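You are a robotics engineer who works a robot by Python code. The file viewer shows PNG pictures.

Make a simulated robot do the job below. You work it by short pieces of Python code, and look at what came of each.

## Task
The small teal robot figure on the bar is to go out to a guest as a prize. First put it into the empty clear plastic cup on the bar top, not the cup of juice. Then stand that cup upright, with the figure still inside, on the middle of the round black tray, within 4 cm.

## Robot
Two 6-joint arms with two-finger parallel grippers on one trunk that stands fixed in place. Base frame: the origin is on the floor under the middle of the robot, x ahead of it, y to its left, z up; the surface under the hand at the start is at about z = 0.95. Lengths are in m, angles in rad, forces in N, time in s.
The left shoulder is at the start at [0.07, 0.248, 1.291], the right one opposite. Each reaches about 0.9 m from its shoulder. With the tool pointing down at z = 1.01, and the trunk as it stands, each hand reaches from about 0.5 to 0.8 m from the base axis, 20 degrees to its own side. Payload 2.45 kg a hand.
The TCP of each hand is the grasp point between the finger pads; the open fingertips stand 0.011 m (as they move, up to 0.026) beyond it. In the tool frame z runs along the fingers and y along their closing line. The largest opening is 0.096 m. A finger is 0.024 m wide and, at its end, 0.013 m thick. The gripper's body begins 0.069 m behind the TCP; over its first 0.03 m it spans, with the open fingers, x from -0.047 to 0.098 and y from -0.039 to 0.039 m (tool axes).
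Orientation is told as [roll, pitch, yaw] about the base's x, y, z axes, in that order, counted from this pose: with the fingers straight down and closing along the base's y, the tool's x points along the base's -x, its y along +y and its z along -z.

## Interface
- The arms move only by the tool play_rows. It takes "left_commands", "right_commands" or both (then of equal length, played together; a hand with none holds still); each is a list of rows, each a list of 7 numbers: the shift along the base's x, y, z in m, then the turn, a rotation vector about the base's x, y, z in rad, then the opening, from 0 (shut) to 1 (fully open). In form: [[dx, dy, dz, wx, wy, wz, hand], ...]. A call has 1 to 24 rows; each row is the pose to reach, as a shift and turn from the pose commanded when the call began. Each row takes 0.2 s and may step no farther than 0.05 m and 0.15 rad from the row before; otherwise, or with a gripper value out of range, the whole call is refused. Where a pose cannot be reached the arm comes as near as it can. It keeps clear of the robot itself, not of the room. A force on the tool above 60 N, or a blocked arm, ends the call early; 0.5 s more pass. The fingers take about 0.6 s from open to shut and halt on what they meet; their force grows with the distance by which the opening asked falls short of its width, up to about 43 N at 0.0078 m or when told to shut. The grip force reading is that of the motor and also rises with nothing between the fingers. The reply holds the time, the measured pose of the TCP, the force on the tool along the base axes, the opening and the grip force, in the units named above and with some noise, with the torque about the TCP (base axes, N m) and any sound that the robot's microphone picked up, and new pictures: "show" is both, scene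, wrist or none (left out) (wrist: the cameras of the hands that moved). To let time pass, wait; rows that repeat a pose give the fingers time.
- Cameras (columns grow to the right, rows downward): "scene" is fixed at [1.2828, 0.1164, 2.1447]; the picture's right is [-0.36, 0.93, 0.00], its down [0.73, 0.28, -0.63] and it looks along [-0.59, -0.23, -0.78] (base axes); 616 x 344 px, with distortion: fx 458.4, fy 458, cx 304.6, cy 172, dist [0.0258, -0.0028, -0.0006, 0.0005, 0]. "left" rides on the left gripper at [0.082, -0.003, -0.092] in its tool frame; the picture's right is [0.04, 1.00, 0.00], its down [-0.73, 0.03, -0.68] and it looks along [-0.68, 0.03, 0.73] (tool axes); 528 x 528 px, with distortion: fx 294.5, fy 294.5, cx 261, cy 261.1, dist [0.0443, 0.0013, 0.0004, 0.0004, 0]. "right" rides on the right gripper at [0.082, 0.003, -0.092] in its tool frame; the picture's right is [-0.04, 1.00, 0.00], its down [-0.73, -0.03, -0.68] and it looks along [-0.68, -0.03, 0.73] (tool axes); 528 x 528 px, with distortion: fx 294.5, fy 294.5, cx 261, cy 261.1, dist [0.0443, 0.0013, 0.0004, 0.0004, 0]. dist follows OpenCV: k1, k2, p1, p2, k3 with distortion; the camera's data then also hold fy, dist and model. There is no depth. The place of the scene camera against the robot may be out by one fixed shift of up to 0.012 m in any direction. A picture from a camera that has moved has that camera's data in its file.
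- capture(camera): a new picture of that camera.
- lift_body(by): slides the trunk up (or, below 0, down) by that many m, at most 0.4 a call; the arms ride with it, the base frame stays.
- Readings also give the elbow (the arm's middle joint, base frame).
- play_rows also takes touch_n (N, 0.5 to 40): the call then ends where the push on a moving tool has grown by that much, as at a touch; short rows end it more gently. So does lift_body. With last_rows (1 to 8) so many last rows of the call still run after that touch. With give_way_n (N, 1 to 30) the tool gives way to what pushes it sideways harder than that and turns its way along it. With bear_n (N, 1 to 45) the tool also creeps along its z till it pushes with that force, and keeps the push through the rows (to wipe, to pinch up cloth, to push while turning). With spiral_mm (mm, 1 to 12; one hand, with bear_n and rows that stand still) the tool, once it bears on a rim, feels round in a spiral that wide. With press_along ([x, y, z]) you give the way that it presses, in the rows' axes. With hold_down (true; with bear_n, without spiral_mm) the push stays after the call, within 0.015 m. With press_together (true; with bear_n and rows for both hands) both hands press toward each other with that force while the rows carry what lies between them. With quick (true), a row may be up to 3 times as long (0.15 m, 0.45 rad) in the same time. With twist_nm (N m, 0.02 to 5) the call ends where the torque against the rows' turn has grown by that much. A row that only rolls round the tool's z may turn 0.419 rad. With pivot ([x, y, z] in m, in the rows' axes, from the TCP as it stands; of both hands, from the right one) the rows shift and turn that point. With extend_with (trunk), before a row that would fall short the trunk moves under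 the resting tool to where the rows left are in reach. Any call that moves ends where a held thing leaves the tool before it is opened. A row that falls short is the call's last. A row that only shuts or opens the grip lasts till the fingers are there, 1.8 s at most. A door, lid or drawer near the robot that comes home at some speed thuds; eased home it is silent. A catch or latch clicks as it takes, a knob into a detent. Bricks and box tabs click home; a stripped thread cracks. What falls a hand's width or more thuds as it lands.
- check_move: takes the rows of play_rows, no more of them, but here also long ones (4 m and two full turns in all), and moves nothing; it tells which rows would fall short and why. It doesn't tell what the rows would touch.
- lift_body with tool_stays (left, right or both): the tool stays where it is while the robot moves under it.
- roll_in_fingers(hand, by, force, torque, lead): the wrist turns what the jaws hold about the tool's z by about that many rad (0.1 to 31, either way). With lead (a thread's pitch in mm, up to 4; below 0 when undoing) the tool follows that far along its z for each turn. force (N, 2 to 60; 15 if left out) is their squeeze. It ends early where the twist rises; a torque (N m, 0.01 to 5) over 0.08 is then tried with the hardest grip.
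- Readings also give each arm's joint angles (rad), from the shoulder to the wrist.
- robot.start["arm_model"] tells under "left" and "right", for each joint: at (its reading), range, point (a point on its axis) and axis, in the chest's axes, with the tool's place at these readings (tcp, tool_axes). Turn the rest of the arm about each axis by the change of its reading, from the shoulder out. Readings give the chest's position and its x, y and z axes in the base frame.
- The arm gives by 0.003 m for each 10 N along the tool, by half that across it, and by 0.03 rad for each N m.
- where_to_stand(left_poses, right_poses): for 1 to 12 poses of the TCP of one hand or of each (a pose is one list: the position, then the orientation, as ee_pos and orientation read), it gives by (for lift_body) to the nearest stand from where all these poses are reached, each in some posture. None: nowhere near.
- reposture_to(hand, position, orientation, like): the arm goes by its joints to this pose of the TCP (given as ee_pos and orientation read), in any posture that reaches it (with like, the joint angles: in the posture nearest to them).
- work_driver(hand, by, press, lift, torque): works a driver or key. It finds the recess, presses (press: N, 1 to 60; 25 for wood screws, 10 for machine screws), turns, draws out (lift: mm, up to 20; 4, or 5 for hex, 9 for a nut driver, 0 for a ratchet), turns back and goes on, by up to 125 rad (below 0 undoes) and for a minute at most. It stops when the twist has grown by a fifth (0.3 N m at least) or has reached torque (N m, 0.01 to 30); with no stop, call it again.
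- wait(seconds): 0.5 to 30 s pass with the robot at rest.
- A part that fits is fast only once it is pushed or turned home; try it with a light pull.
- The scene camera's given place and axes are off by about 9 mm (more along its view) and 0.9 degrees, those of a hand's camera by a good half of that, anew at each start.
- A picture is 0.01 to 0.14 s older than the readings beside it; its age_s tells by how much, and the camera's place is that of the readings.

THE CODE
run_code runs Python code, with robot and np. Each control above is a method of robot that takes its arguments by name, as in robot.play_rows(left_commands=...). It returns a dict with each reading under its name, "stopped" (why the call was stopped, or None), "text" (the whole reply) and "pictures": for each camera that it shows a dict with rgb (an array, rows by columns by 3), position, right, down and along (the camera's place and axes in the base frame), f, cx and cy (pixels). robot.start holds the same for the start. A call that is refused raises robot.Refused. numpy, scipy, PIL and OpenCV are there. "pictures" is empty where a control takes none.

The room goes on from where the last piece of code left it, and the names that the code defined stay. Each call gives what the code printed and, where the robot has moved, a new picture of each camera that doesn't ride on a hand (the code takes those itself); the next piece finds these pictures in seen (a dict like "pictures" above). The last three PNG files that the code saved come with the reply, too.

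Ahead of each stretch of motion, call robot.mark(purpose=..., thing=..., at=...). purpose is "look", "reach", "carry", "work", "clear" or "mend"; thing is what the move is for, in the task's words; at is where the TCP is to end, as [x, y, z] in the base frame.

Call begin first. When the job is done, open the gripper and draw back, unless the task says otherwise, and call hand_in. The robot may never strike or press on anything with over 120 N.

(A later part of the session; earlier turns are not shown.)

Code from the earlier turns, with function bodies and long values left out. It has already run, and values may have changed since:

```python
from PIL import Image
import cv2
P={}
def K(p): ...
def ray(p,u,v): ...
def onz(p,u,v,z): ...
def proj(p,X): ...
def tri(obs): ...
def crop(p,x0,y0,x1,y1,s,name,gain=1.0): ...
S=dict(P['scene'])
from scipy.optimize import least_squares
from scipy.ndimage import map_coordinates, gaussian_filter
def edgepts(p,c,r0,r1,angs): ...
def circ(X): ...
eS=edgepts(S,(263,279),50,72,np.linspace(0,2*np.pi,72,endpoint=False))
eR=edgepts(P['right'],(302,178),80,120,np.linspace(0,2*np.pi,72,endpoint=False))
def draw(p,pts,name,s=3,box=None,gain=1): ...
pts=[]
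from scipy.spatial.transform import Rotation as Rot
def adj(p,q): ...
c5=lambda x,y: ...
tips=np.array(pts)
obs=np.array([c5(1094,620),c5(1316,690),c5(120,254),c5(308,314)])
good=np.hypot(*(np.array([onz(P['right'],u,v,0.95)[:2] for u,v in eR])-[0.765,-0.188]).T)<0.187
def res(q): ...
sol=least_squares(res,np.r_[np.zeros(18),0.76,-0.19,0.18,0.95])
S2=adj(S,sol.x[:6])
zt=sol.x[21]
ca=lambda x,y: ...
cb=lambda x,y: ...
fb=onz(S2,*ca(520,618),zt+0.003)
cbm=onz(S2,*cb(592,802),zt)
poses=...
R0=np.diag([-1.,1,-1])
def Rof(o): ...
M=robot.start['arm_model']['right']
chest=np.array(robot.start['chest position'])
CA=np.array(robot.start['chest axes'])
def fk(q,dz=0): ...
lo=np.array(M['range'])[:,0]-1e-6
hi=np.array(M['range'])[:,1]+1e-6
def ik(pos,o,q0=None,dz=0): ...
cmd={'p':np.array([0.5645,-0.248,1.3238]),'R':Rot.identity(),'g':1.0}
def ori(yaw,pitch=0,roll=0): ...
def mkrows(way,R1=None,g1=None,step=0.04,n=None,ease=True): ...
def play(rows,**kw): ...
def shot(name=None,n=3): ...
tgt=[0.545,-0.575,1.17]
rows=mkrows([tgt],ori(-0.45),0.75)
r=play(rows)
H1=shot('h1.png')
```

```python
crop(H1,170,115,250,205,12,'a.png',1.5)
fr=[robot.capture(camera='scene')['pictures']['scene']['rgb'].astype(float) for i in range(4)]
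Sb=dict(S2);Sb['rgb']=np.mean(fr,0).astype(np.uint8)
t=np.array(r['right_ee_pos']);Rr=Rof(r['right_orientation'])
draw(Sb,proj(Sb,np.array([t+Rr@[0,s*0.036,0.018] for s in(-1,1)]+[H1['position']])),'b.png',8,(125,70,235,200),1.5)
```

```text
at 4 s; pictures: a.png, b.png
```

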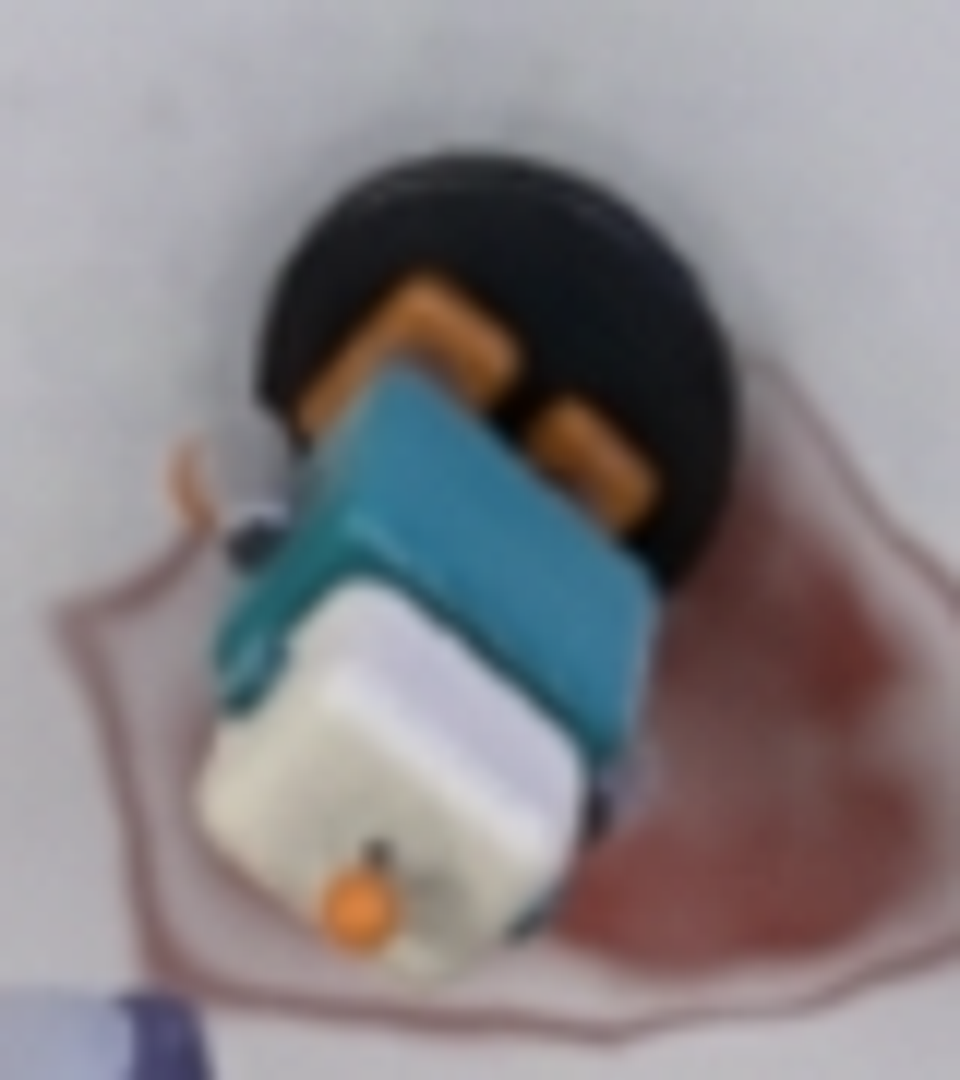

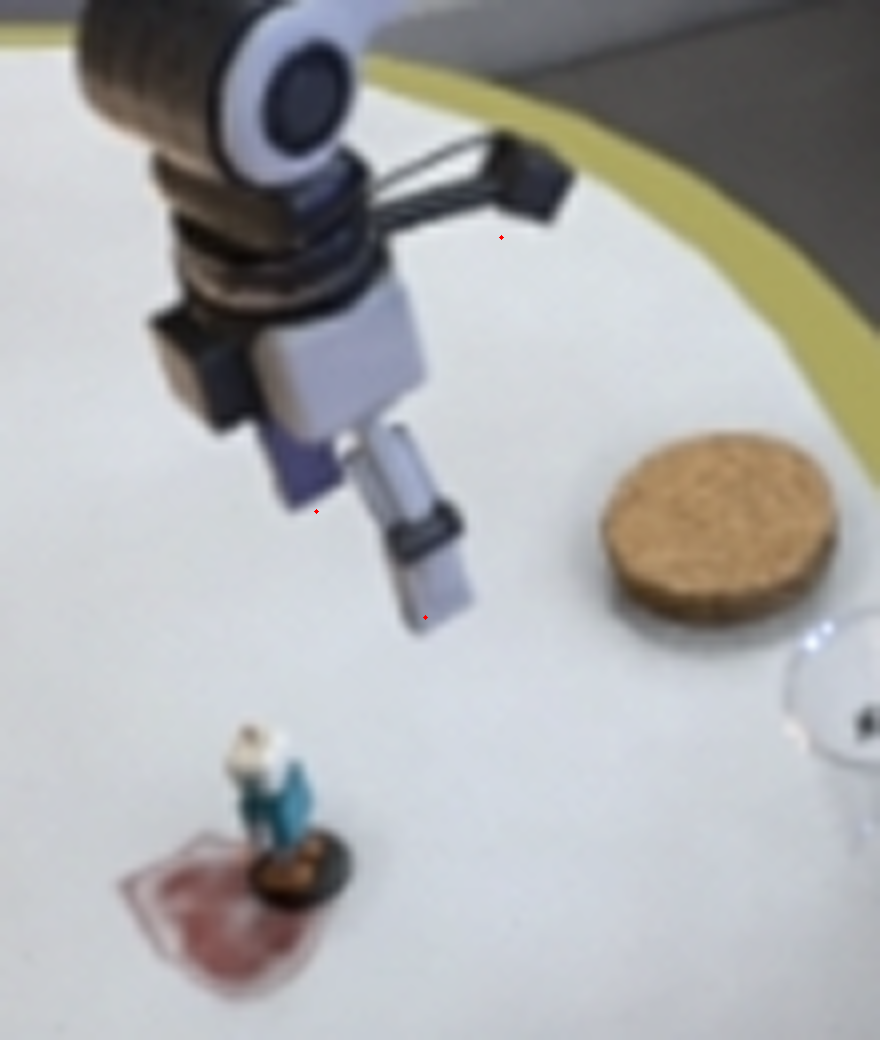

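```python
c1=lambda x,y:(170+(x+.5)/12-.5,115+(y+.5)/12-.5)
H1a=H1
print('antenna',tri([(H1,*c1(360,908)),(S2,*ca(418,348))]))
bp=[c1(*x) for x in[(255,390),(280,290),(350,195),(470,152),(600,180),(700,290),(738,400),(725,510),(680,585)]]
for z in(0.945,0.95,0.955): print(z,circ(np.array([onz(H1,u,v,z) for u,v in bp])))
for z in(1.02,1.03):
    C=np.array([onz(H1,*c1(*x),z) for x in[(325,680),(560,845),(430,995),(190,815)]]);print(C.round(4),C.mean(0))
    for i in range(4):
        d=C[(i+1)%4]-C[i];print(np.linalg.norm(d).round(4),np.arctan2(d[1],d[0]).round(2))
for a,b,z in[((425,272),(660,485),0.96),((400,360),(655,585),0.98),((360,515),(615,745),1.01)]:
    d=onz(H1,*c1(*b),z)-onz(H1,*c1(*a),z);print(np.linalg.norm(d),np.arctan2(d[1],d[0]))
print('shoulder',onz(H1,*c1(240,680),1.005),'hand',onz(H1,*c1(185,480),0.98))
```

```text
antenna (array([ 0.55931217, -0.64351143,  1.04185755]), [np.float64(0.002829212028553958), np.float64(0.0028292120285540565)])
0.945 (array([ 0.56090962, -0.64452811,  0.02156612]), np.float64(0.00033412916500034917))
0.95 (array([ 0.55952818, -0.64284531,  0.02122679]), np.float64(0.00032926921157408126))
0.955 (array([ 0.55814676, -0.64116254,  0.02088747]), np.float64(0.00032422950998308234))
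[[ 0.5505 -0.6419  1.02  ]
 [ 0.5694 -0.6342  1.02  ]
 [ 0.5753 -0.6503  1.02  ]
 [ 0.5545 -0.6573  1.02  ]] [ 0.56242915 -0.64592346  1.02      ]
0.0204 0.39
0.0171 -1.22
0.0219 -2.82
0.0158 1.83
[[ 0.5473 -0.6377  1.03  ]
 [ 0.5654 -0.6302  1.03  ]
 [ 0.5711 -0.6456  1.03  ]
 [ 0.5512 -0.6523  1.03  ]] [ 0.55875154 -0.64146387  1.03      ]
0.0195 0.39
0.0164 -1.22
0.021 -2.82
0.0152 1.83
0.02538157116641538 0.3031151148343515
0.026090953289843788 0.3057445049091458
0.024603296649118277 0.27061124868456676
shoulder [ 0.55229148 -0.6541834   1.005     ] hand [ 0.54415721 -0.65886994  0.98      ]
at 4 s; pictures: none, as the robot has not moved
```

```python
def intool(p,r,u,v,x=0.012):
    t=np.array(r['right_ee_pos']);R=Rof(r['right_orientation'])
    o=R.T@(p['position']-t);d=R.T@ray(p,u,v);return o+d*(x-o[0])/d[0]
for n,(u,v) in dict(tipL=(372,397),tipLo=(310,405),knL=(230,553),knLo=(181,575),padtopL=(333,628),tipR=(722,380),tipRo=(790,385),knR=(897,530),knRo=(951,550),linkL=(265,830),linkR=(885,830)).items():
    print(n,intool(H1,r,u/2-.25,v/2-.25).round(4))
tgt=[0.5595,-0.642,1.09]
rows=mkrows([[0.556,-0.63,1.135],tgt],ori(0.32),0.45)
print(robot.check_move(right_commands=rows)['text'])
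robot.mark(purpose='reach',thing='small teal robot figure',at=tgt)
r=play(rows);r2=r
H2=shot('h2.png')
```

```text
tipL [ 0.012  -0.0335  0.0237]
tipLo [ 0.012  -0.0467  0.021 ]
knL [ 0.012  -0.0478 -0.0245]
knLo [ 0.012  -0.0538 -0.0291]
padtopL [ 0.012  -0.0271 -0.0404]
tipR [0.012  0.0448 0.0258]
tipRo [0.012  0.0584 0.0225]
knR [ 0.012   0.0601 -0.0234]
knRo [ 0.012   0.0659 -0.028 ]
linkL [ 0.012  -0.028  -0.0675]
linkR [ 0.012   0.0383 -0.0682]
every row is in reach
stopped None cmd [ 0.5595 -0.642   1.09  ]
time_s: 6.0
right_ee_pos: [0.5583, -0.6424, 1.0896]
right_orientation: [-0.001, 0.004, 0.321]
right_wrist_force: [-0.4, -0.2, 0.0]
right_torque: [0.0, 0.0, 0.0]
right_width: 0.043
right_finger_force: 0.1
right_joint angles: [2.231, 0.791, 0.0, 1.075, -0.527, -1.056, -0.716]
right_elbow: [0.2981, -0.5165, 1.431]
right joints allow a turn about the tool's z of: [3.665, -2.269]
at 6 s; pictures: scene, h2.png
```

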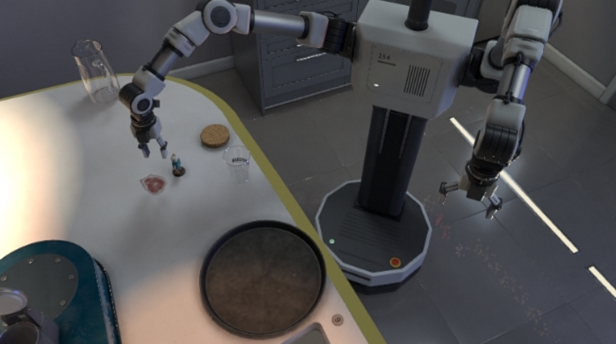

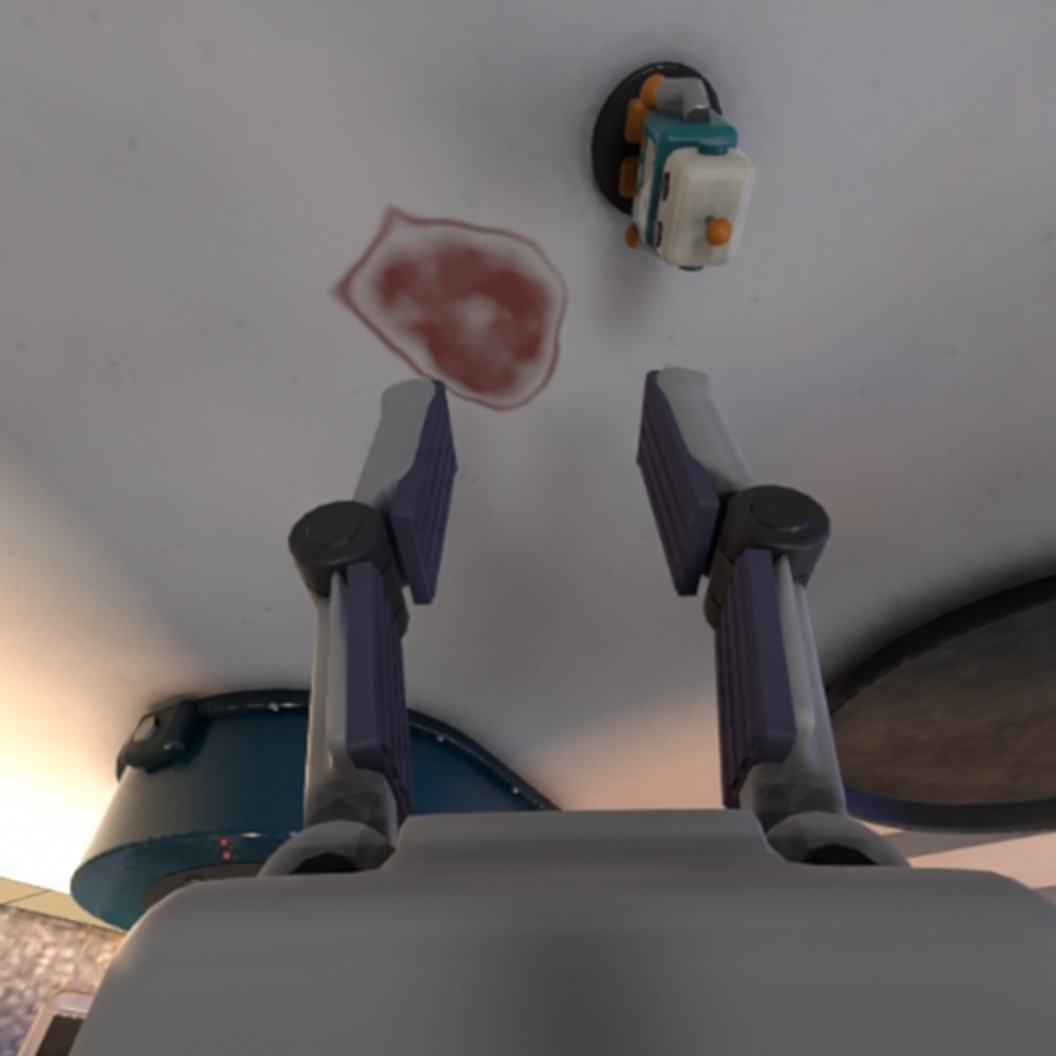

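```python
import time
time.sleep(1.0)
H2b=shot()
print(np.abs(H2b['rgb'].astype(float)-H2['rgb'])[20:150,280:390].mean())
fr=[robot.capture(camera='scene')['pictures']['scene']['rgb'].astype(float) for i in range(4)]
Sb=dict(S2);Sb['rgb']=np.mean(fr,0).astype(np.uint8)
crop(H2b,280,20,390,150,8,'a.png',1.5)
crop(Sb,130,125,260,205,9,'b.png',1.5)
print(r2['text'])
```

```text
1.1031934731934732
time_s: 6.0
left_ee_pos: [0.5637, 0.2476, 1.2657]
left_orientation: [0.0, 0.002, -0.002]
left_wrist_force: [0.5, -0.4, -0.5]
left_torque: [0.0, 0.0, -0.03]
left_width: 0.096
left_finger_force: 0.1
left_joint angles: [2.648, 0.002, 0.0, 1.616, -0.002, -1.031, 0.0]
left_elbow: [0.2756, 0.2478, 1.6091]
right_ee_pos: [0.5583, -0.6424, 1.0896]
right_orientation: [-0.001, 0.004, 0.321]
right_wrist_force: [-0.4, -0.2, 0.0]
right_torque: [0.0, 0.0, 0.0]
right_width: 0.043
right_finger_force: 0.1
right_joint angles: [2.231, 0.791, 0.0, 1.075, -0.527, -1.056, -0.716]
right_elbow: [0.2981, -0.5165, 1.431]
right joints allow a turn about the tool's z of: [3.665, -2.269]
trunk travel left (down, up): [-0.775, 0.065]
chest position: [0.0058, -0.002, 1.2898]
chest axes: [[1.0, 0.0, -0.0038], [0.0, 1.0, 0.0015], [0.0038, -0.0015, 1.0]]
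at 6 s; pictures: a.png, b.png
```

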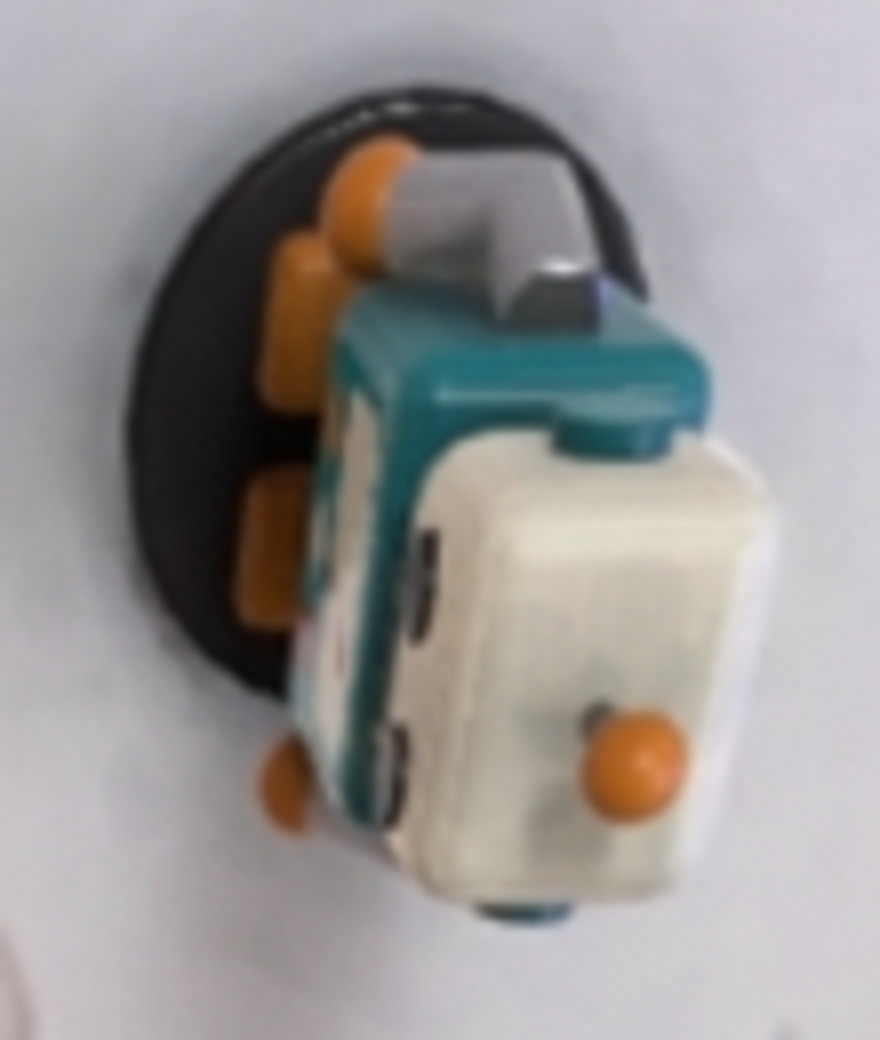

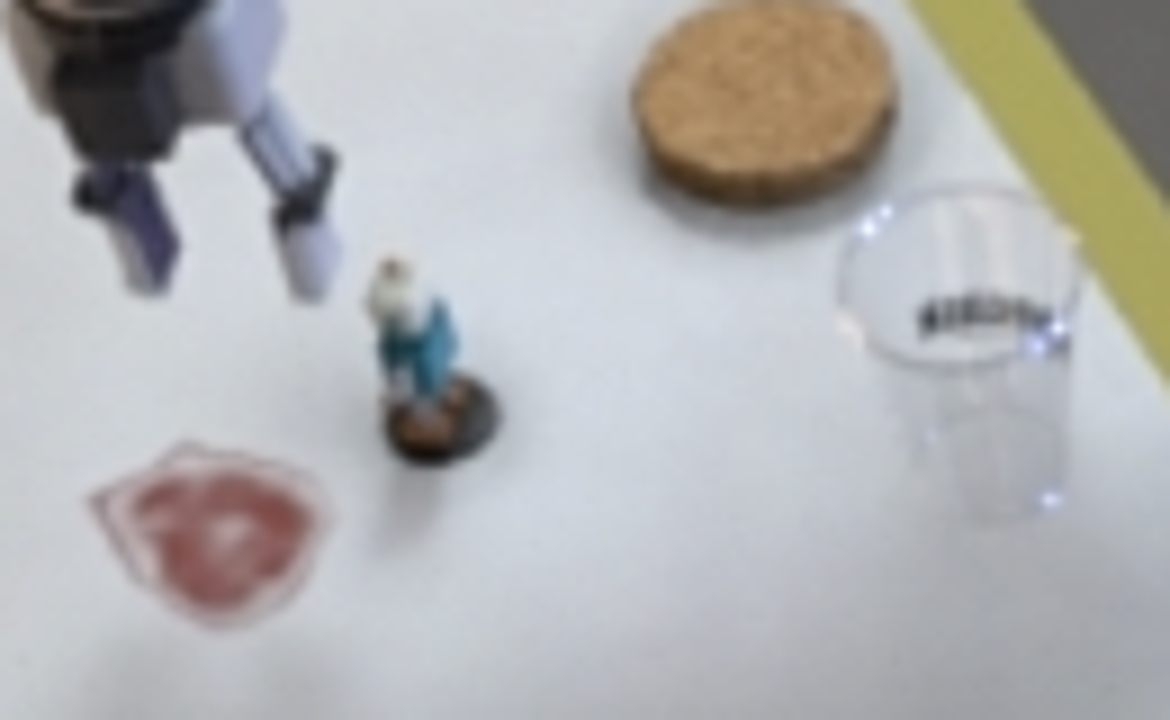

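```python
def ortho(p,x0,x1,y0,y1,z,s=0.00025):
    xs=np.arange(x0,x1,s);ys=np.arange(y0,y1,s)
    X,Y=np.meshgrid(xs,ys,indexing='ij')
    uv=proj(p,np.stack([X.ravel(),Y.ravel(),np.full(X.size,z)],1)).reshape(*X.shape,2).astype(np.float32)
    return cv2.remap(p['rgb'],uv[...,0],uv[...,1],cv2.INTER_CUBIC)
o=[ortho(p,0.47,0.67,-0.74,-0.55,0.95,0.0004) for p in(H1,H2b,Sb)]
Image.fromarray(np.clip((np.hstack(o).astype(float)-40)*2,0,255).astype(np.uint8)).save('a.png')
crop(H2b,130,170,430,320,5,'b.png',1.5)
```

```text
at 6 s; pictures: a.png, b.png
```

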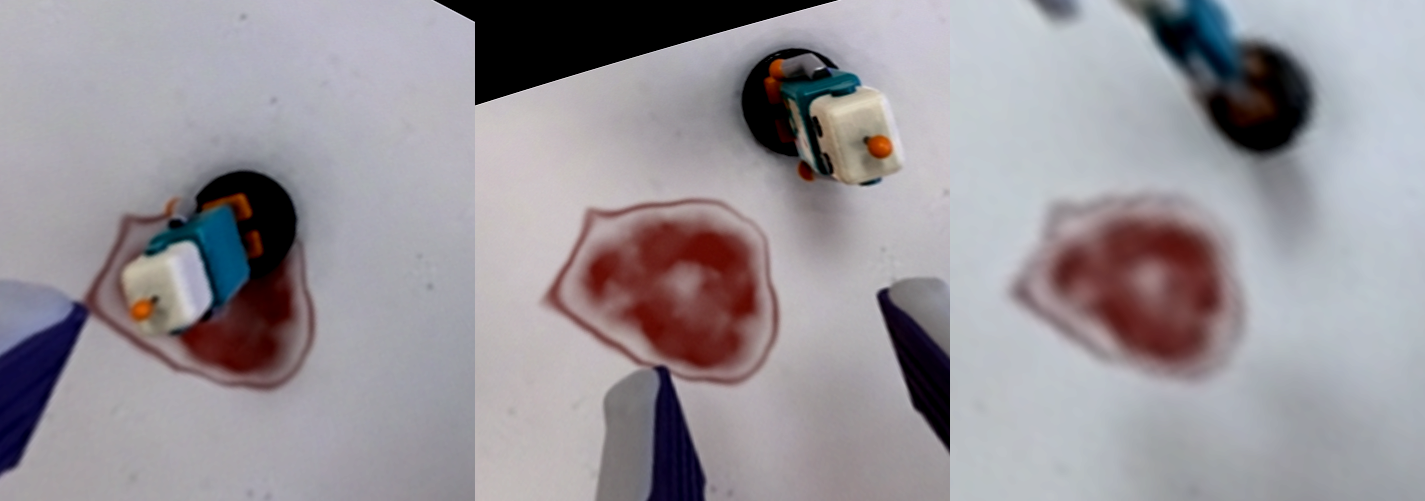

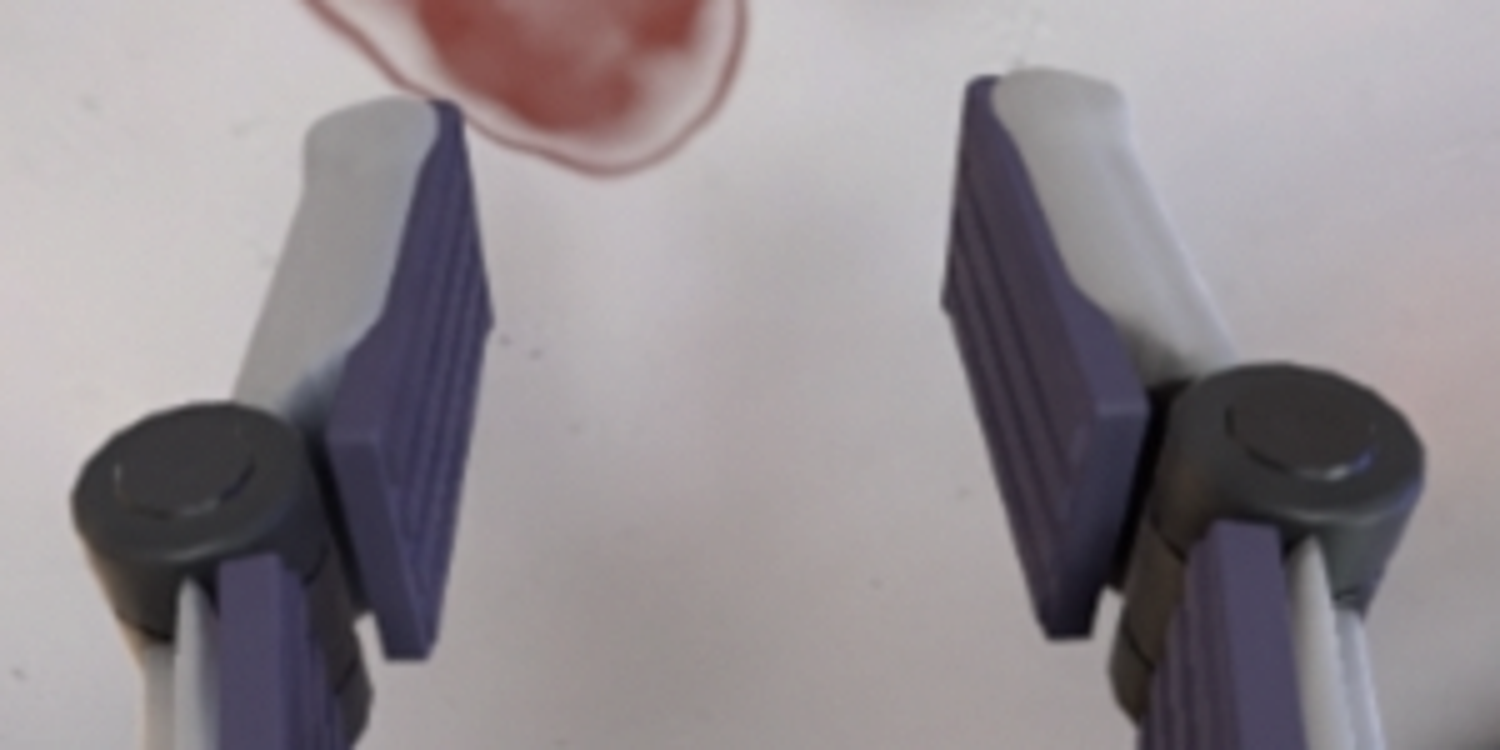

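```python
def toolR(p):  # tool pose from the nominal camera data
    C=np.array([p['right'],p['down'],p['along']]).T
    R=C@np.linalg.inv(Ct);return R,p['position']-R@pc
R_=Rof(robot.start['right_orientation'])
Rs=[(Rof(robot.start['right_orientation']),np.array(robot.start['right_ee_pos']),P['right']),(Rof(r2['right_orientation']),np.array(r2['right_ee_pos']),H2b),(Rof([0,0.003,-0.449]),np.array([0.5439,-0.5748,1.1698]),H1)]
Ct=np.mean([R.T@np.array([p['right'],p['down'],p['along']]).T for R,t,p in Rs],0);pc=np.mean([R.T@(p['position']-t) for R,t,p in Rs],0)
print(Ct.round(3),pc.round(4))
def hc(p,q):
    R,t=toolR(p);return adj(p,np.r_[R@q[:3],R@q[3:6]])
hp=[gaussian_filter(x.astype(float).mean(2),1)-gaussian_filter(x.astype(float).mean(2),6) for x in o]
pairs=[]
for (c,rw) in[(124,216),(100,270),(425,272),(250,485),(235,110),(50,417),(290,370),(305,330),(240,382)]:
    h=14;T=hp[0][rw-h:rw+h+1,c-h:c+h+1].astype(np.float32)
    c0,r0=c-12,rw-5;W=hp[1][max(0,r0-h-8):r0+h+9,c0-h-8:c0+h+9].astype(np.float32)
    m=cv2.matchTemplate(W,T,cv2.TM_CCOEFF_NORMED);j,i=np.unravel_index(m.argmax(),m.shape)
    c2,r2_=c0-8+i,r0-8+j;print((c,rw),(c2-c,r2_-rw),m.max().round(2))
    g=lambda c,r:[0.47+r*0.0004,-0.74+c*0.0004,0.95]
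    if m.max()>0.5:pairs.append((proj(H1,g(c,rw))[0],proj(H2b,g(c2,r2_))[0]))
cf=lambda x,y:(130+(x+.5)/5-.5,170+(y+.5)/5-.5)
sym=[(cf(460,103),cf(968,80),1),(cf(493,322),cf(941,300),1),(cf(430,658),cf(1045,638),1),(cf(378,437),cf(1097,412),1),(cf(183,468),cf(1302,428),0),(cf(278,557),cf(1222,523),0)]
R2,t2=toolR(H2b)
def res(q):
    a=hc(H1,q);b=hc(H2b,q);z=q[6];o_=[q[:3]/0.004,q[3:6]/0.008,[(z-0.95)/0.008]]
    for u1,u2 in pairs:o_.append((onz(a,*u1,z)-onz(b,*u2,z))[:2]/0.0008)
    for k,(uL,uR,pad) in enumerate(sym):
        x,y,zz=q[7+3*k:10+3*k]
        o_.append((proj(b,[t2+R2@[x,-y,zz],t2+R2@[x,y,zz]])-[uL,uR]).ravel()/0.5)
        if pad:o_.append([(y-0.0215)/0.001,(abs(x)-0.012)/0.002])
    return np.concatenate(o_)
q0=np.r_[np.zeros(6),0.95,[0.012,.0215,.025],[-.012,.0215,.025],[-.012,.0215,-.02],[.012,.0215,-.02],[.014,.035,-.02],[.012,.027,-.03]]
s=least_squares(res,q0);Q=s.x[:6];print(s.cost,s.x[:7].round(4),s.x[7:].reshape(-1,3).round(4))
B=hc(H2b,Q);A=hc(H1,Q);zb=s.x[6]
c2=lambda x,y:(280+(x+.5)/8-.5,20+(y+.5)/8-.5)
bp2=[c2(*x) for x in[(270,700),(170,600),(128,440),(160,290),(250,160),(420,85),(560,140),(645,280)]]
print('base now',circ(np.array([onz(B,u,v,zb+0.002) for u,v in bp2])),'before',circ(np.array([onz(A,u,v,zb+0.002) for u,v in bp])))
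for z in(1.02,1.025,1.03,1.035,1.04,1.045):print(z,'ball',onz(B,*c2(637,768),z).round(4),'stem',onz(B,*c2(597,718),z).round(4),'old ball',onz(A,*c1(360,908),z).round(4))
for z in(1.03,):
    C=np.array([onz(B,*c2(*x),z) for x in[(500,530),(775,520),(685,895),(425,900)]]);print(C.round(4),C.mean(0))
    for i in range(4):
        d=C[(i+1)%4]-C[i];print(np.linalg.norm(d).round(4),np.arctan2(d[1],d[0]).round(2))
```

```text
[[-0.038 -0.733 -0.679]
 [ 0.999 -0.029 -0.025]
 [-0.001 -0.679  0.734]] [ 0.081   0.0022 -0.0924]
(124, 216) (np.int64(-11), np.int64(-6)) 0.99
(100, 270) (np.int64(-11), np.int64(-7)) 0.99
(425, 272) (np.int64(-18), np.int64(3)) 0.32
(250, 485) (np.int64(-8), np.int64(-5)) 0.14
(235, 110) (np.int64(-20), np.int64(-10)) 0.31
(50, 417) (np.int64(-4), np.int64(3)) 0.54
(290, 370) (np.int64(-11), np.int64(-5)) 0.99
(305, 330) (np.int64(-11), np.int64(-6)) 1.0
(240, 382) (np.int64(-11), np.int64(-5)) 0.99
18.89270549517996 [-0.007  -0.0051  0.0011 -0.0078 -0.0066  0.003   0.9547] [[ 0.0121  0.021   0.0187]
 [-0.0118  0.0213  0.0202]
 [-0.0111  0.0227 -0.0214]
 [ 0.0125  0.0223 -0.023 ]
 [ 0.011   0.0348 -0.0236]
 [ 0.0142  0.0262 -0.0345]]
base now (array([ 0.51891581, -0.61391996,  0.02074816]), np.float64(0.00022750967096258137)) before (array([ 0.56412437, -0.64699504,  0.0207293 ]), np.float64(0.0003542099993322709))
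1.02 ball [ 0.5234 -0.6057  1.02  ] stem [ 0.5214 -0.6096  1.02  ] old ball [ 0.5724 -0.6572  1.02  ]
1.025 ball [ 0.5223 -0.6076  1.025 ] stem [ 0.5204 -0.6114  1.025 ] old ball [ 0.5705 -0.6549  1.025 ]
1.03 ball [ 0.5213 -0.6096  1.03  ] stem [ 0.5195 -0.6132  1.03  ] old ball [ 0.5685 -0.6526  1.03  ]
1.035 ball [ 0.5202 -0.6115  1.035 ] stem [ 0.5185 -0.615   1.035 ] old ball [ 0.5665 -0.6503  1.035 ]
1.04 ball [ 0.5192 -0.6134  1.04  ] stem [ 0.5175 -0.6168  1.04  ] old ball [ 0.5645 -0.648   1.04  ]
1.045 ball [ 0.5182 -0.6154  1.045 ] stem [ 0.5165 -0.6187  1.045 ] old ball [ 0.5626 -0.6457  1.045 ]
[[ 0.5123 -0.6232  1.03  ]
 [ 0.5079 -0.6086  1.03  ]
 [ 0.527  -0.603   1.03  ]
 [ 0.5315 -0.6184  1.03  ]] [ 0.51967529 -0.61330753  1.03      ]
0.0152 1.86
0.02 0.28
0.016 -1.29
0.0198 -2.9
at 6 s; pictures: none, as the robot has not moved
```

```python
pairs.pop(2)
for (a_,b_) in [((432,286),(421,282)),((250,493),(240,492)),((221,100),(214,90)),((247,122),(237,112))]:
    print(np.subtract(b_,a_))
s=least_squares(res,q0);Q=s.x[:6];print(s.cost,s.x[:7].round(4),s.x[7:].reshape(-1,3).round(4))
B=hc(H2b,Q);A=hc(H1,Q);zb=s.x[6]
print('base now',circ(np.array([onz(B,u,v,zb+0.002) for u,v in bp2])),'before',circ(np.array([onz(A,u,v,zb+0.002) for u,v in bp])))
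for z in(1.025,1.03,1.035,1.04,1.045):print(z,'ball',onz(B,*c2(637,768),z).round(4),'stem',onz(B,*c2(597,718),z).round(4),'old ball',onz(A,*c1(360,908),z).round(4))
e0=hc(P['right'],Q)
for z in(0.96,0.97,0.98):print(z,circ(np.array([onz(e0,u,v,z) for u,v in eR[good]])))
crop(H2b,400,270,528,430,6,'a.png',1.8)
```

```text
[-11  -4]
[-10  -1]
[ -7 -10]
[-10 -10]
5.981698067708376 [-0.007  -0.0049  0.001  -0.0058 -0.0067  0.0046  0.954 ] [[ 0.012   0.0211  0.0189]
 [-0.012   0.0213  0.0204]
 [-0.011   0.0227 -0.0216]
 [ 0.0129  0.0222 -0.0235]
 [ 0.0117  0.0345 -0.0244]
 [ 0.0157  0.0256 -0.036 ]]
base now (array([ 0.51915024, -0.613931  ,  0.02081624]), np.float64(0.00022921111160001048)) before (array([ 0.56409275, -0.64773614,  0.02079471]), np.float64(0.00035253109308716266))
1.025 ball [ 0.5224 -0.6077  1.025 ] stem [ 0.5205 -0.6114  1.025 ] old ball [ 0.5703 -0.6554  1.025 ]
1.03 ball [ 0.5214 -0.6096  1.03  ] stem [ 0.5196 -0.6132  1.03  ] old ball [ 0.5683 -0.653   1.03  ]
1.035 ball [ 0.5203 -0.6115  1.035 ] stem [ 0.5186 -0.615   1.035 ] old ball [ 0.5664 -0.6507  1.035 ]
1.04 ball [ 0.5193 -0.6134  1.04  ] stem [ 0.5176 -0.6168  1.04  ] old ball [ 0.5644 -0.6484  1.04  ]
1.045 ball [ 0.5182 -0.6154  1.045 ] stem [ 0.5166 -0.6186  1.045 ] old ball [ 0.5625 -0.646   1.045 ]
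0.96 (array([ 0.77025006, -0.19249607,  0.1797743 ]), np.float64(0.00021411894405190535))
0.97 (array([ 0.76407782, -0.19378264,  0.175814  ]), np.float64(0.000209233355746255))
0.98 (array([ 0.75790559, -0.1950692 ,  0.17185371]), np.float64(0.00020434305175777434))
at 6 s; pictures: a.png
```

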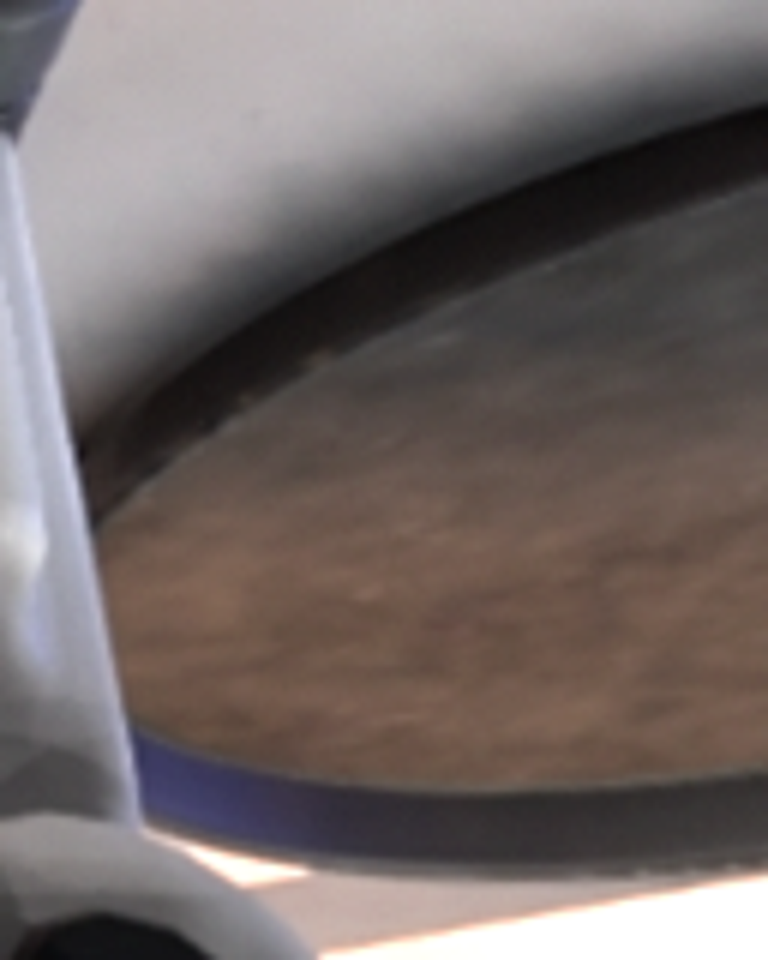

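```python
tgt=[0.5202,-0.6136,1.034]
rows=mkrows([[0.5202,-0.6136,1.088],tgt],ori(0.29),0.42,n=8)
print(np.round(np.array(rows)[:,:3]+cmd['p'],4))
robot.mark(purpose='reach',thing='small teal robot figure',at=tgt)
r=play(rows)
H3=shot('h3.png')
```

```text
[[ 0.5532 -0.6374  1.0897]
 [ 0.5442 -0.6309  1.0892]
 [ 0.5336 -0.6233  1.0874]
 [ 0.524  -0.6163  1.0799]
 [ 0.5207 -0.614   1.0662]
 [ 0.5202 -0.6136  1.0529]
 [ 0.5202 -0.6136  1.0418]
 [ 0.5202 -0.6136  1.034 ]]
stopped None cmd [ 0.5202 -0.6136  1.034 ]
time_s: 7.9
right_ee_pos: [0.5165, -0.6137, 1.0345]
right_orientation: [0.005, 0.003, 0.294]
right_wrist_force: [0.0, 0.8, -0.6]
right_torque: [0.0, -0.01, -0.03]
right_width: 0.0407
right_finger_force: 0.0
right_joint angles: [2.29, 0.876, 0.0, 1.351, -0.717, -0.874, -0.518]
right_elbow: [0.2704, -0.537, 1.4249]
right joints allow a turn about the tool's z of: [3.491, -2.443]
at 8 s; pictures: scene, h3.png
```

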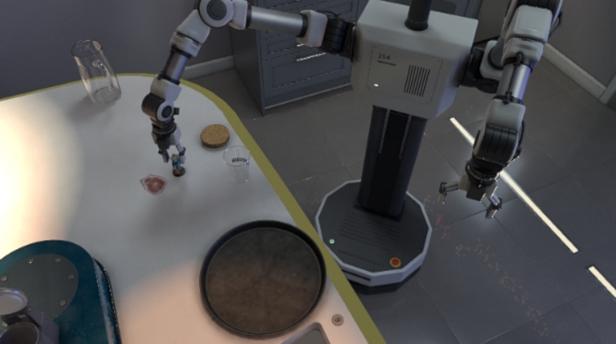

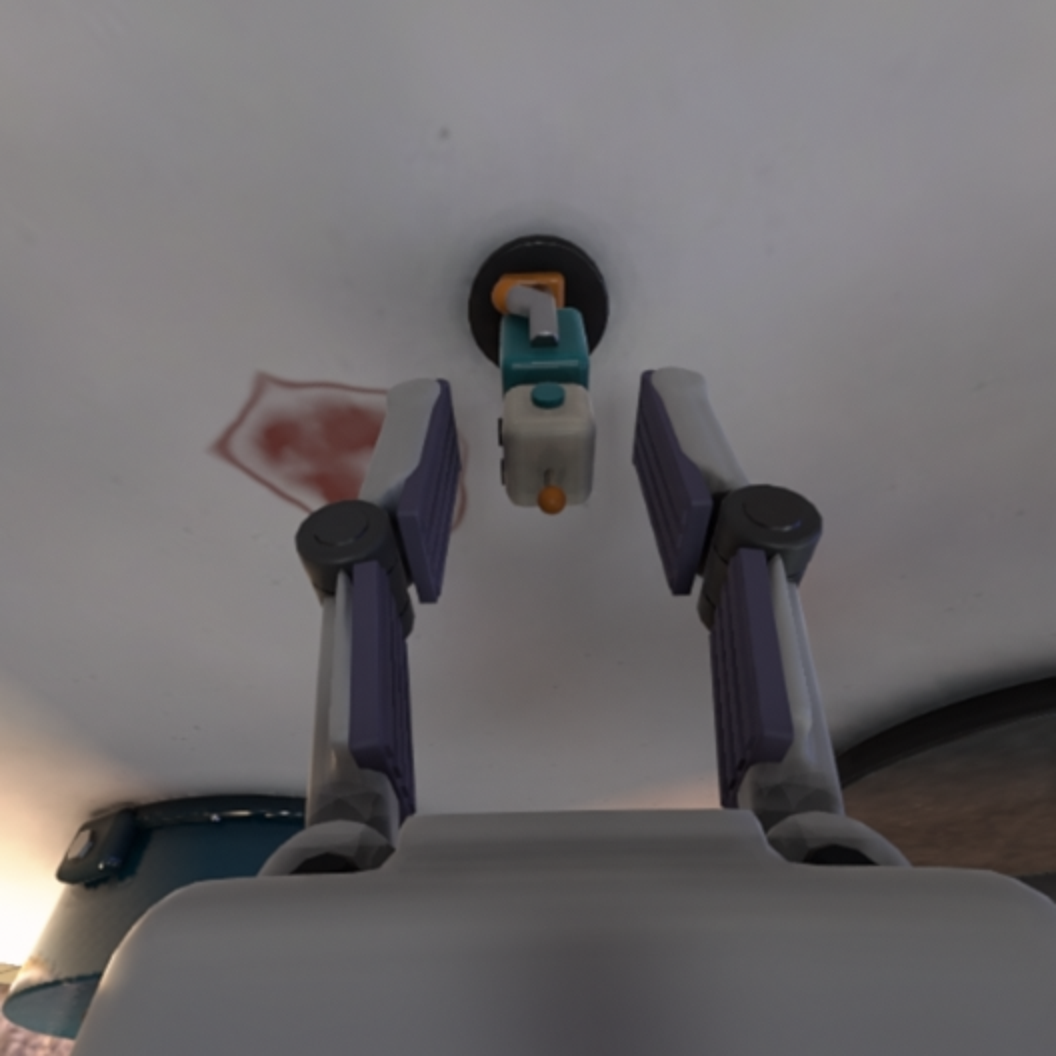

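```python
C3=hc(H3,Q);R3,t3=toolR(H3);print('tcp',t3)
X,e=tri([(C3,551.5/2-.25,499/2-.25),(B,*c2(637,768))]);print(X,e,'in tool',R3.T@(X-t3))
print('ball at 1.040',R3.T@(onz(C3,275.5,249.3,1.040)-t3))
print('base',circ(np.array([onz(C3,u/2-.25,v/2-.25,zb+.002) for u,v in[(495,362),(470,320),(478,272),(505,244),(540,235),(580,249),(605,285),(607,315),(594,348)]])))
robot.mark(purpose='reach',thing='small teal robot figure',at=[float(x) for x in cmd['p']])
r=play([[0,0,0,0,0,0,0.11]])
H4=shot('h4.png')
```

```text
tcp [ 0.51872493 -0.61414532  1.03332194]
[ 0.51948732 -0.61329902  1.03869741] [np.float64(0.0003409970365577075), np.float64(0.0003409970365577463)] in tool [-0.00095733  0.00061878 -0.00537536]
ball at 1.040 [ 0.00039591  0.00028462 -0.00667577]
base (array([ 0.51816273, -0.6139909 ,  0.02051178]), np.float64(0.00023506623508906185))
stopped None cmd [ 0.5202 -0.6136  1.034 ]
time_s: 9.2
right_ee_pos: [0.5181, -0.615, 1.0352]
right_orientation: [-0.001, 0.001, 0.293]
right_wrist_force: [0.1, -0.8, 1.4]
right_mean force: [-0.11, 0.07, 0.77]
right_torque: [-0.01, -0.02, -0.01]
right_width: 0.0193
right_finger_force: 42.7
right_joint angles: [2.295, 0.88, 0.0, 1.358, -0.733, -0.869, -0.504]
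right_elbow: [0.2725, -0.5404, 1.4245]
right joints allow a turn about the tool's z of: [3.491, -2.443]
at 9 s; pictures: scene, h4.png
```

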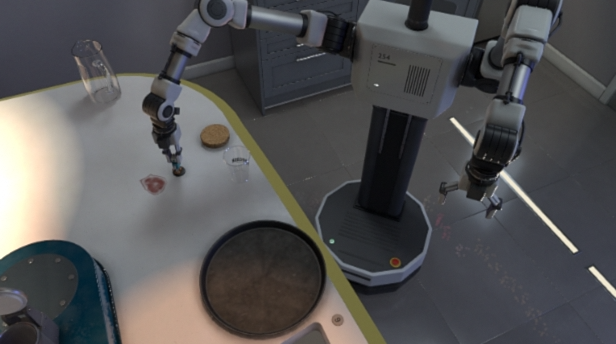

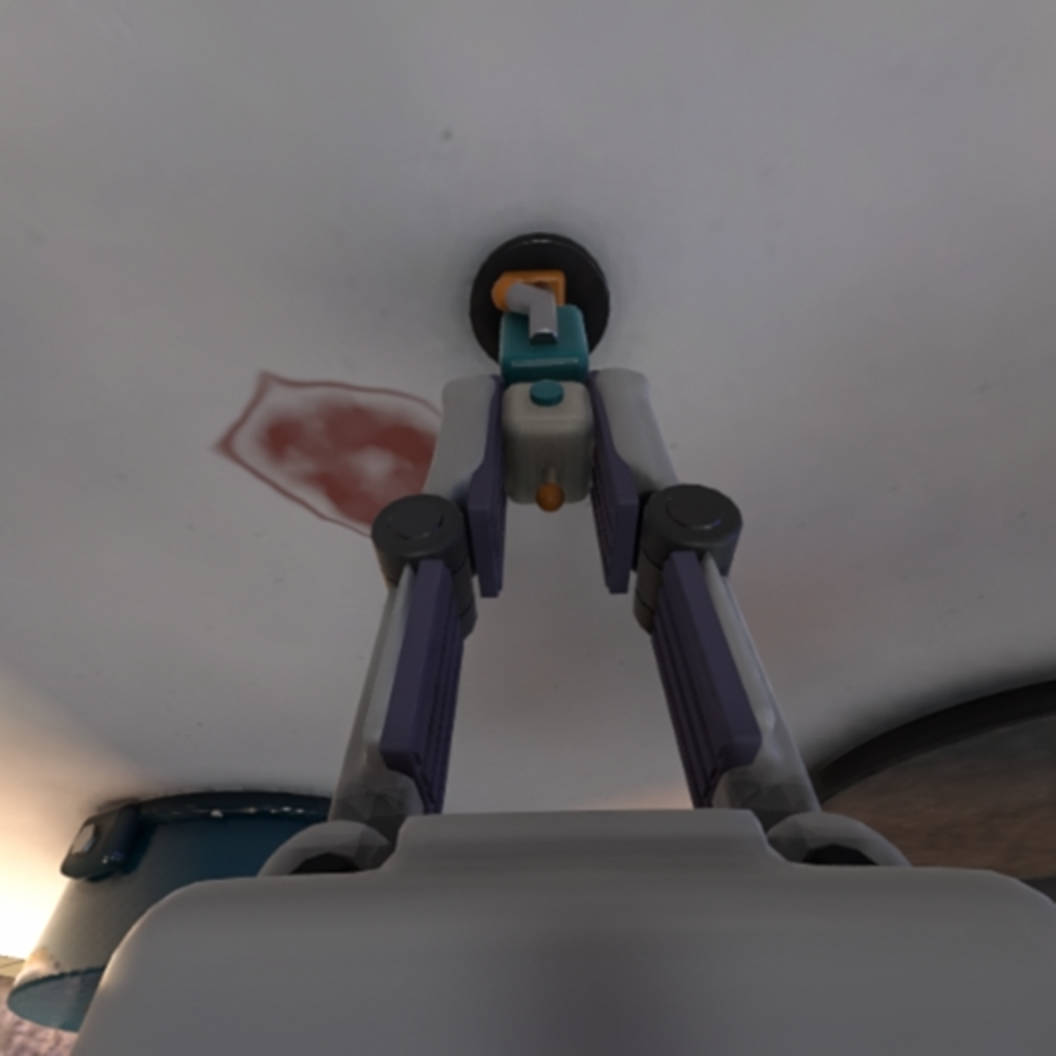

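```python
for pit in(-0.15,-0.25,-0.35):
    for p_ in [[0.461,-0.417,1.05,0,pit,-0.2],[0.461,-0.417,1.12,0,pit,-0.2],[0.762,-0.194,1.05,0,pit,0.05],[0.762,-0.194,1.15,0,pit,0.05]]:
        q,e=ik(np.array(p_[:3]),p_[3:],q0=np.array(r['right_joint angles']));print(p_,q.round(2),round(e,4),robot.where_to_stand(right_poses=[p_])['text'])
tgt=[0.463,-0.425,1.168]
rows=mkrows([[0.5202,-0.6136,1.13],[0.485,-0.51,1.175],tgt],ori(-0.2))
print(np.round(np.array(rows)[:,:3]+cmd['p'],3))
print(robot.check_move(right_commands=rows)['text'])
robot.mark(purpose='carry',thing='small teal robot figure',at=tgt)
r=play(rows)
H5=shot('h5.png',5)
```

```text
[0.461, -0.417, 1.05, 0, -0.15, -0.2] [ 2.52  0.74  0.    2.11 -1.41 -0.54  1.01] 0.0 by: 0.0
[0.461, -0.417, 1.12, 0, -0.15, -0.2] [ 2.72  0.74  0.    2.11 -1.19 -0.69  0.82] 0.0 by: 0.0
[0.762, -0.194, 1.05, 0, -0.15, 0.05] [ 1.85 -0.08  0.    0.74  0.02 -0.96  0.02] 0.0 by: None
[0.762, -0.194, 1.15, 0, -0.15, 0.05] [ 1.99 -0.08  0.    0.72  0.03 -1.12  0.02] 0.0 by: None
[0.461, -0.417, 1.05, 0, -0.25, -0.2] [ 2.55  0.79  0.    2.18 -1.71 -0.54  1.26] 0.0 by: 0.0
[0.461, -0.417, 1.12, 0, -0.25, -0.2] [ 2.75  0.8   0.    2.18 -1.42 -0.66  1.01] 0.0 by: 0.0
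[0.762, -0.194, 1.05, 0, -0.25, 0.05] [ 1.93 -0.09  0.    0.92  0.03 -0.75  0.02] 0.0 by: 0.0
[0.762, -0.194, 1.15, 0, -0.25, 0.05] [ 2.08 -0.09  0.    0.91  0.04 -0.91  0.01] 0.0 by: 0.0
[0.461, -0.417, 1.05, 0, -0.35, -0.2] [ 2.56  0.85  0.    2.24 -1.99 -0.58  1.49] 0.0 by: 0.0
[0.461, -0.417, 1.12, 0, -0.35, -0.2] [ 2.79  0.86  0.    2.25 -1.66 -0.68  1.2 ] 0.0 by: 0.0
[0.762, -0.194, 1.05, 0, -0.35, 0.05] [ 1.98 -0.09  0.    1.07  0.04 -0.56  0.01] 0.0 by: 0.0
[0.762, -0.194, 1.15, 0, -0.35, 0.05] [ 2.14 -0.09  0.    1.06  0.06 -0.72  0.  ] 0.0 by: 0.0
[[ 0.52  -0.614  1.052]
 [ 0.52  -0.613  1.078]
 [ 0.519 -0.609  1.108]
 [ 0.512 -0.59   1.135]
 [ 0.502 -0.561  1.153]
 [ 0.492 -0.529  1.165]
 [ 0.482 -0.497  1.171]
 [ 0.474 -0.467  1.171]
 [ 0.468 -0.443  1.169]
 [ 0.463 -0.425  1.168]]
every row is in reach
stopped None cmd [ 0.463 -0.425  1.168]
time_s: 11.7
right_ee_pos: [0.4609, -0.4252, 1.1677]
right_orientation: [-0.002, 0.0, -0.202]
right_wrist_force: [-0.3, -0.4, -0.1]
right_torque: [0.03, -0.01, -0.01]
right_width: 0.0193
right_finger_force: 42.9
right_joint angles: [2.775, 0.674, 0.0, 1.977, -0.838, -0.904, 0.522]
right_elbow: [0.2051, -0.4798, 1.5545]
right joints allow a turn about the tool's z of: [2.443, -3.491]
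at 12 s; pictures: scene, h5.png
```

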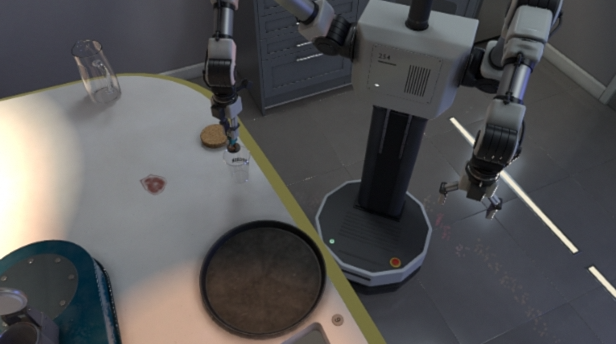

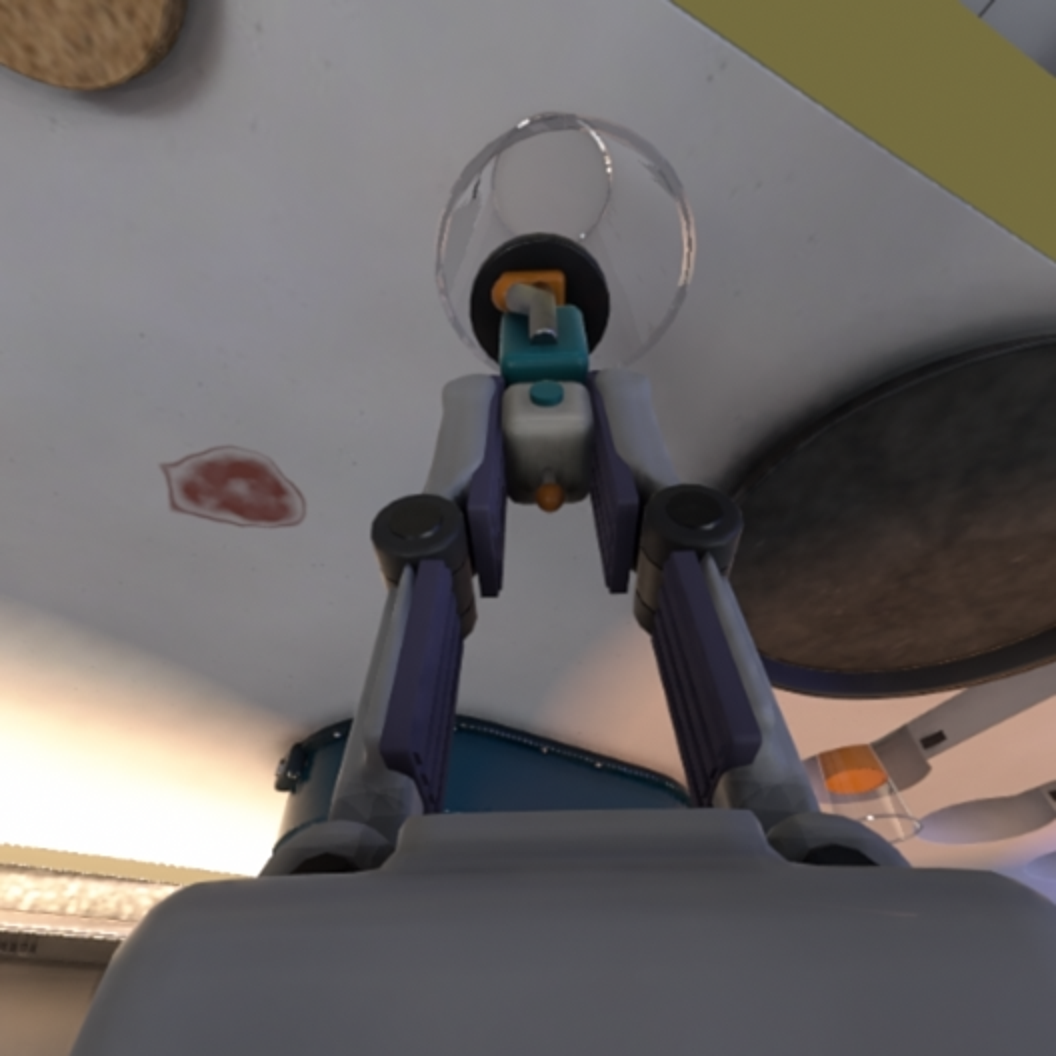

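```python
crop(H5,205,45,360,200,7,'a.png',1.6)
```

```text
at 12 s; pictures: a.png
```

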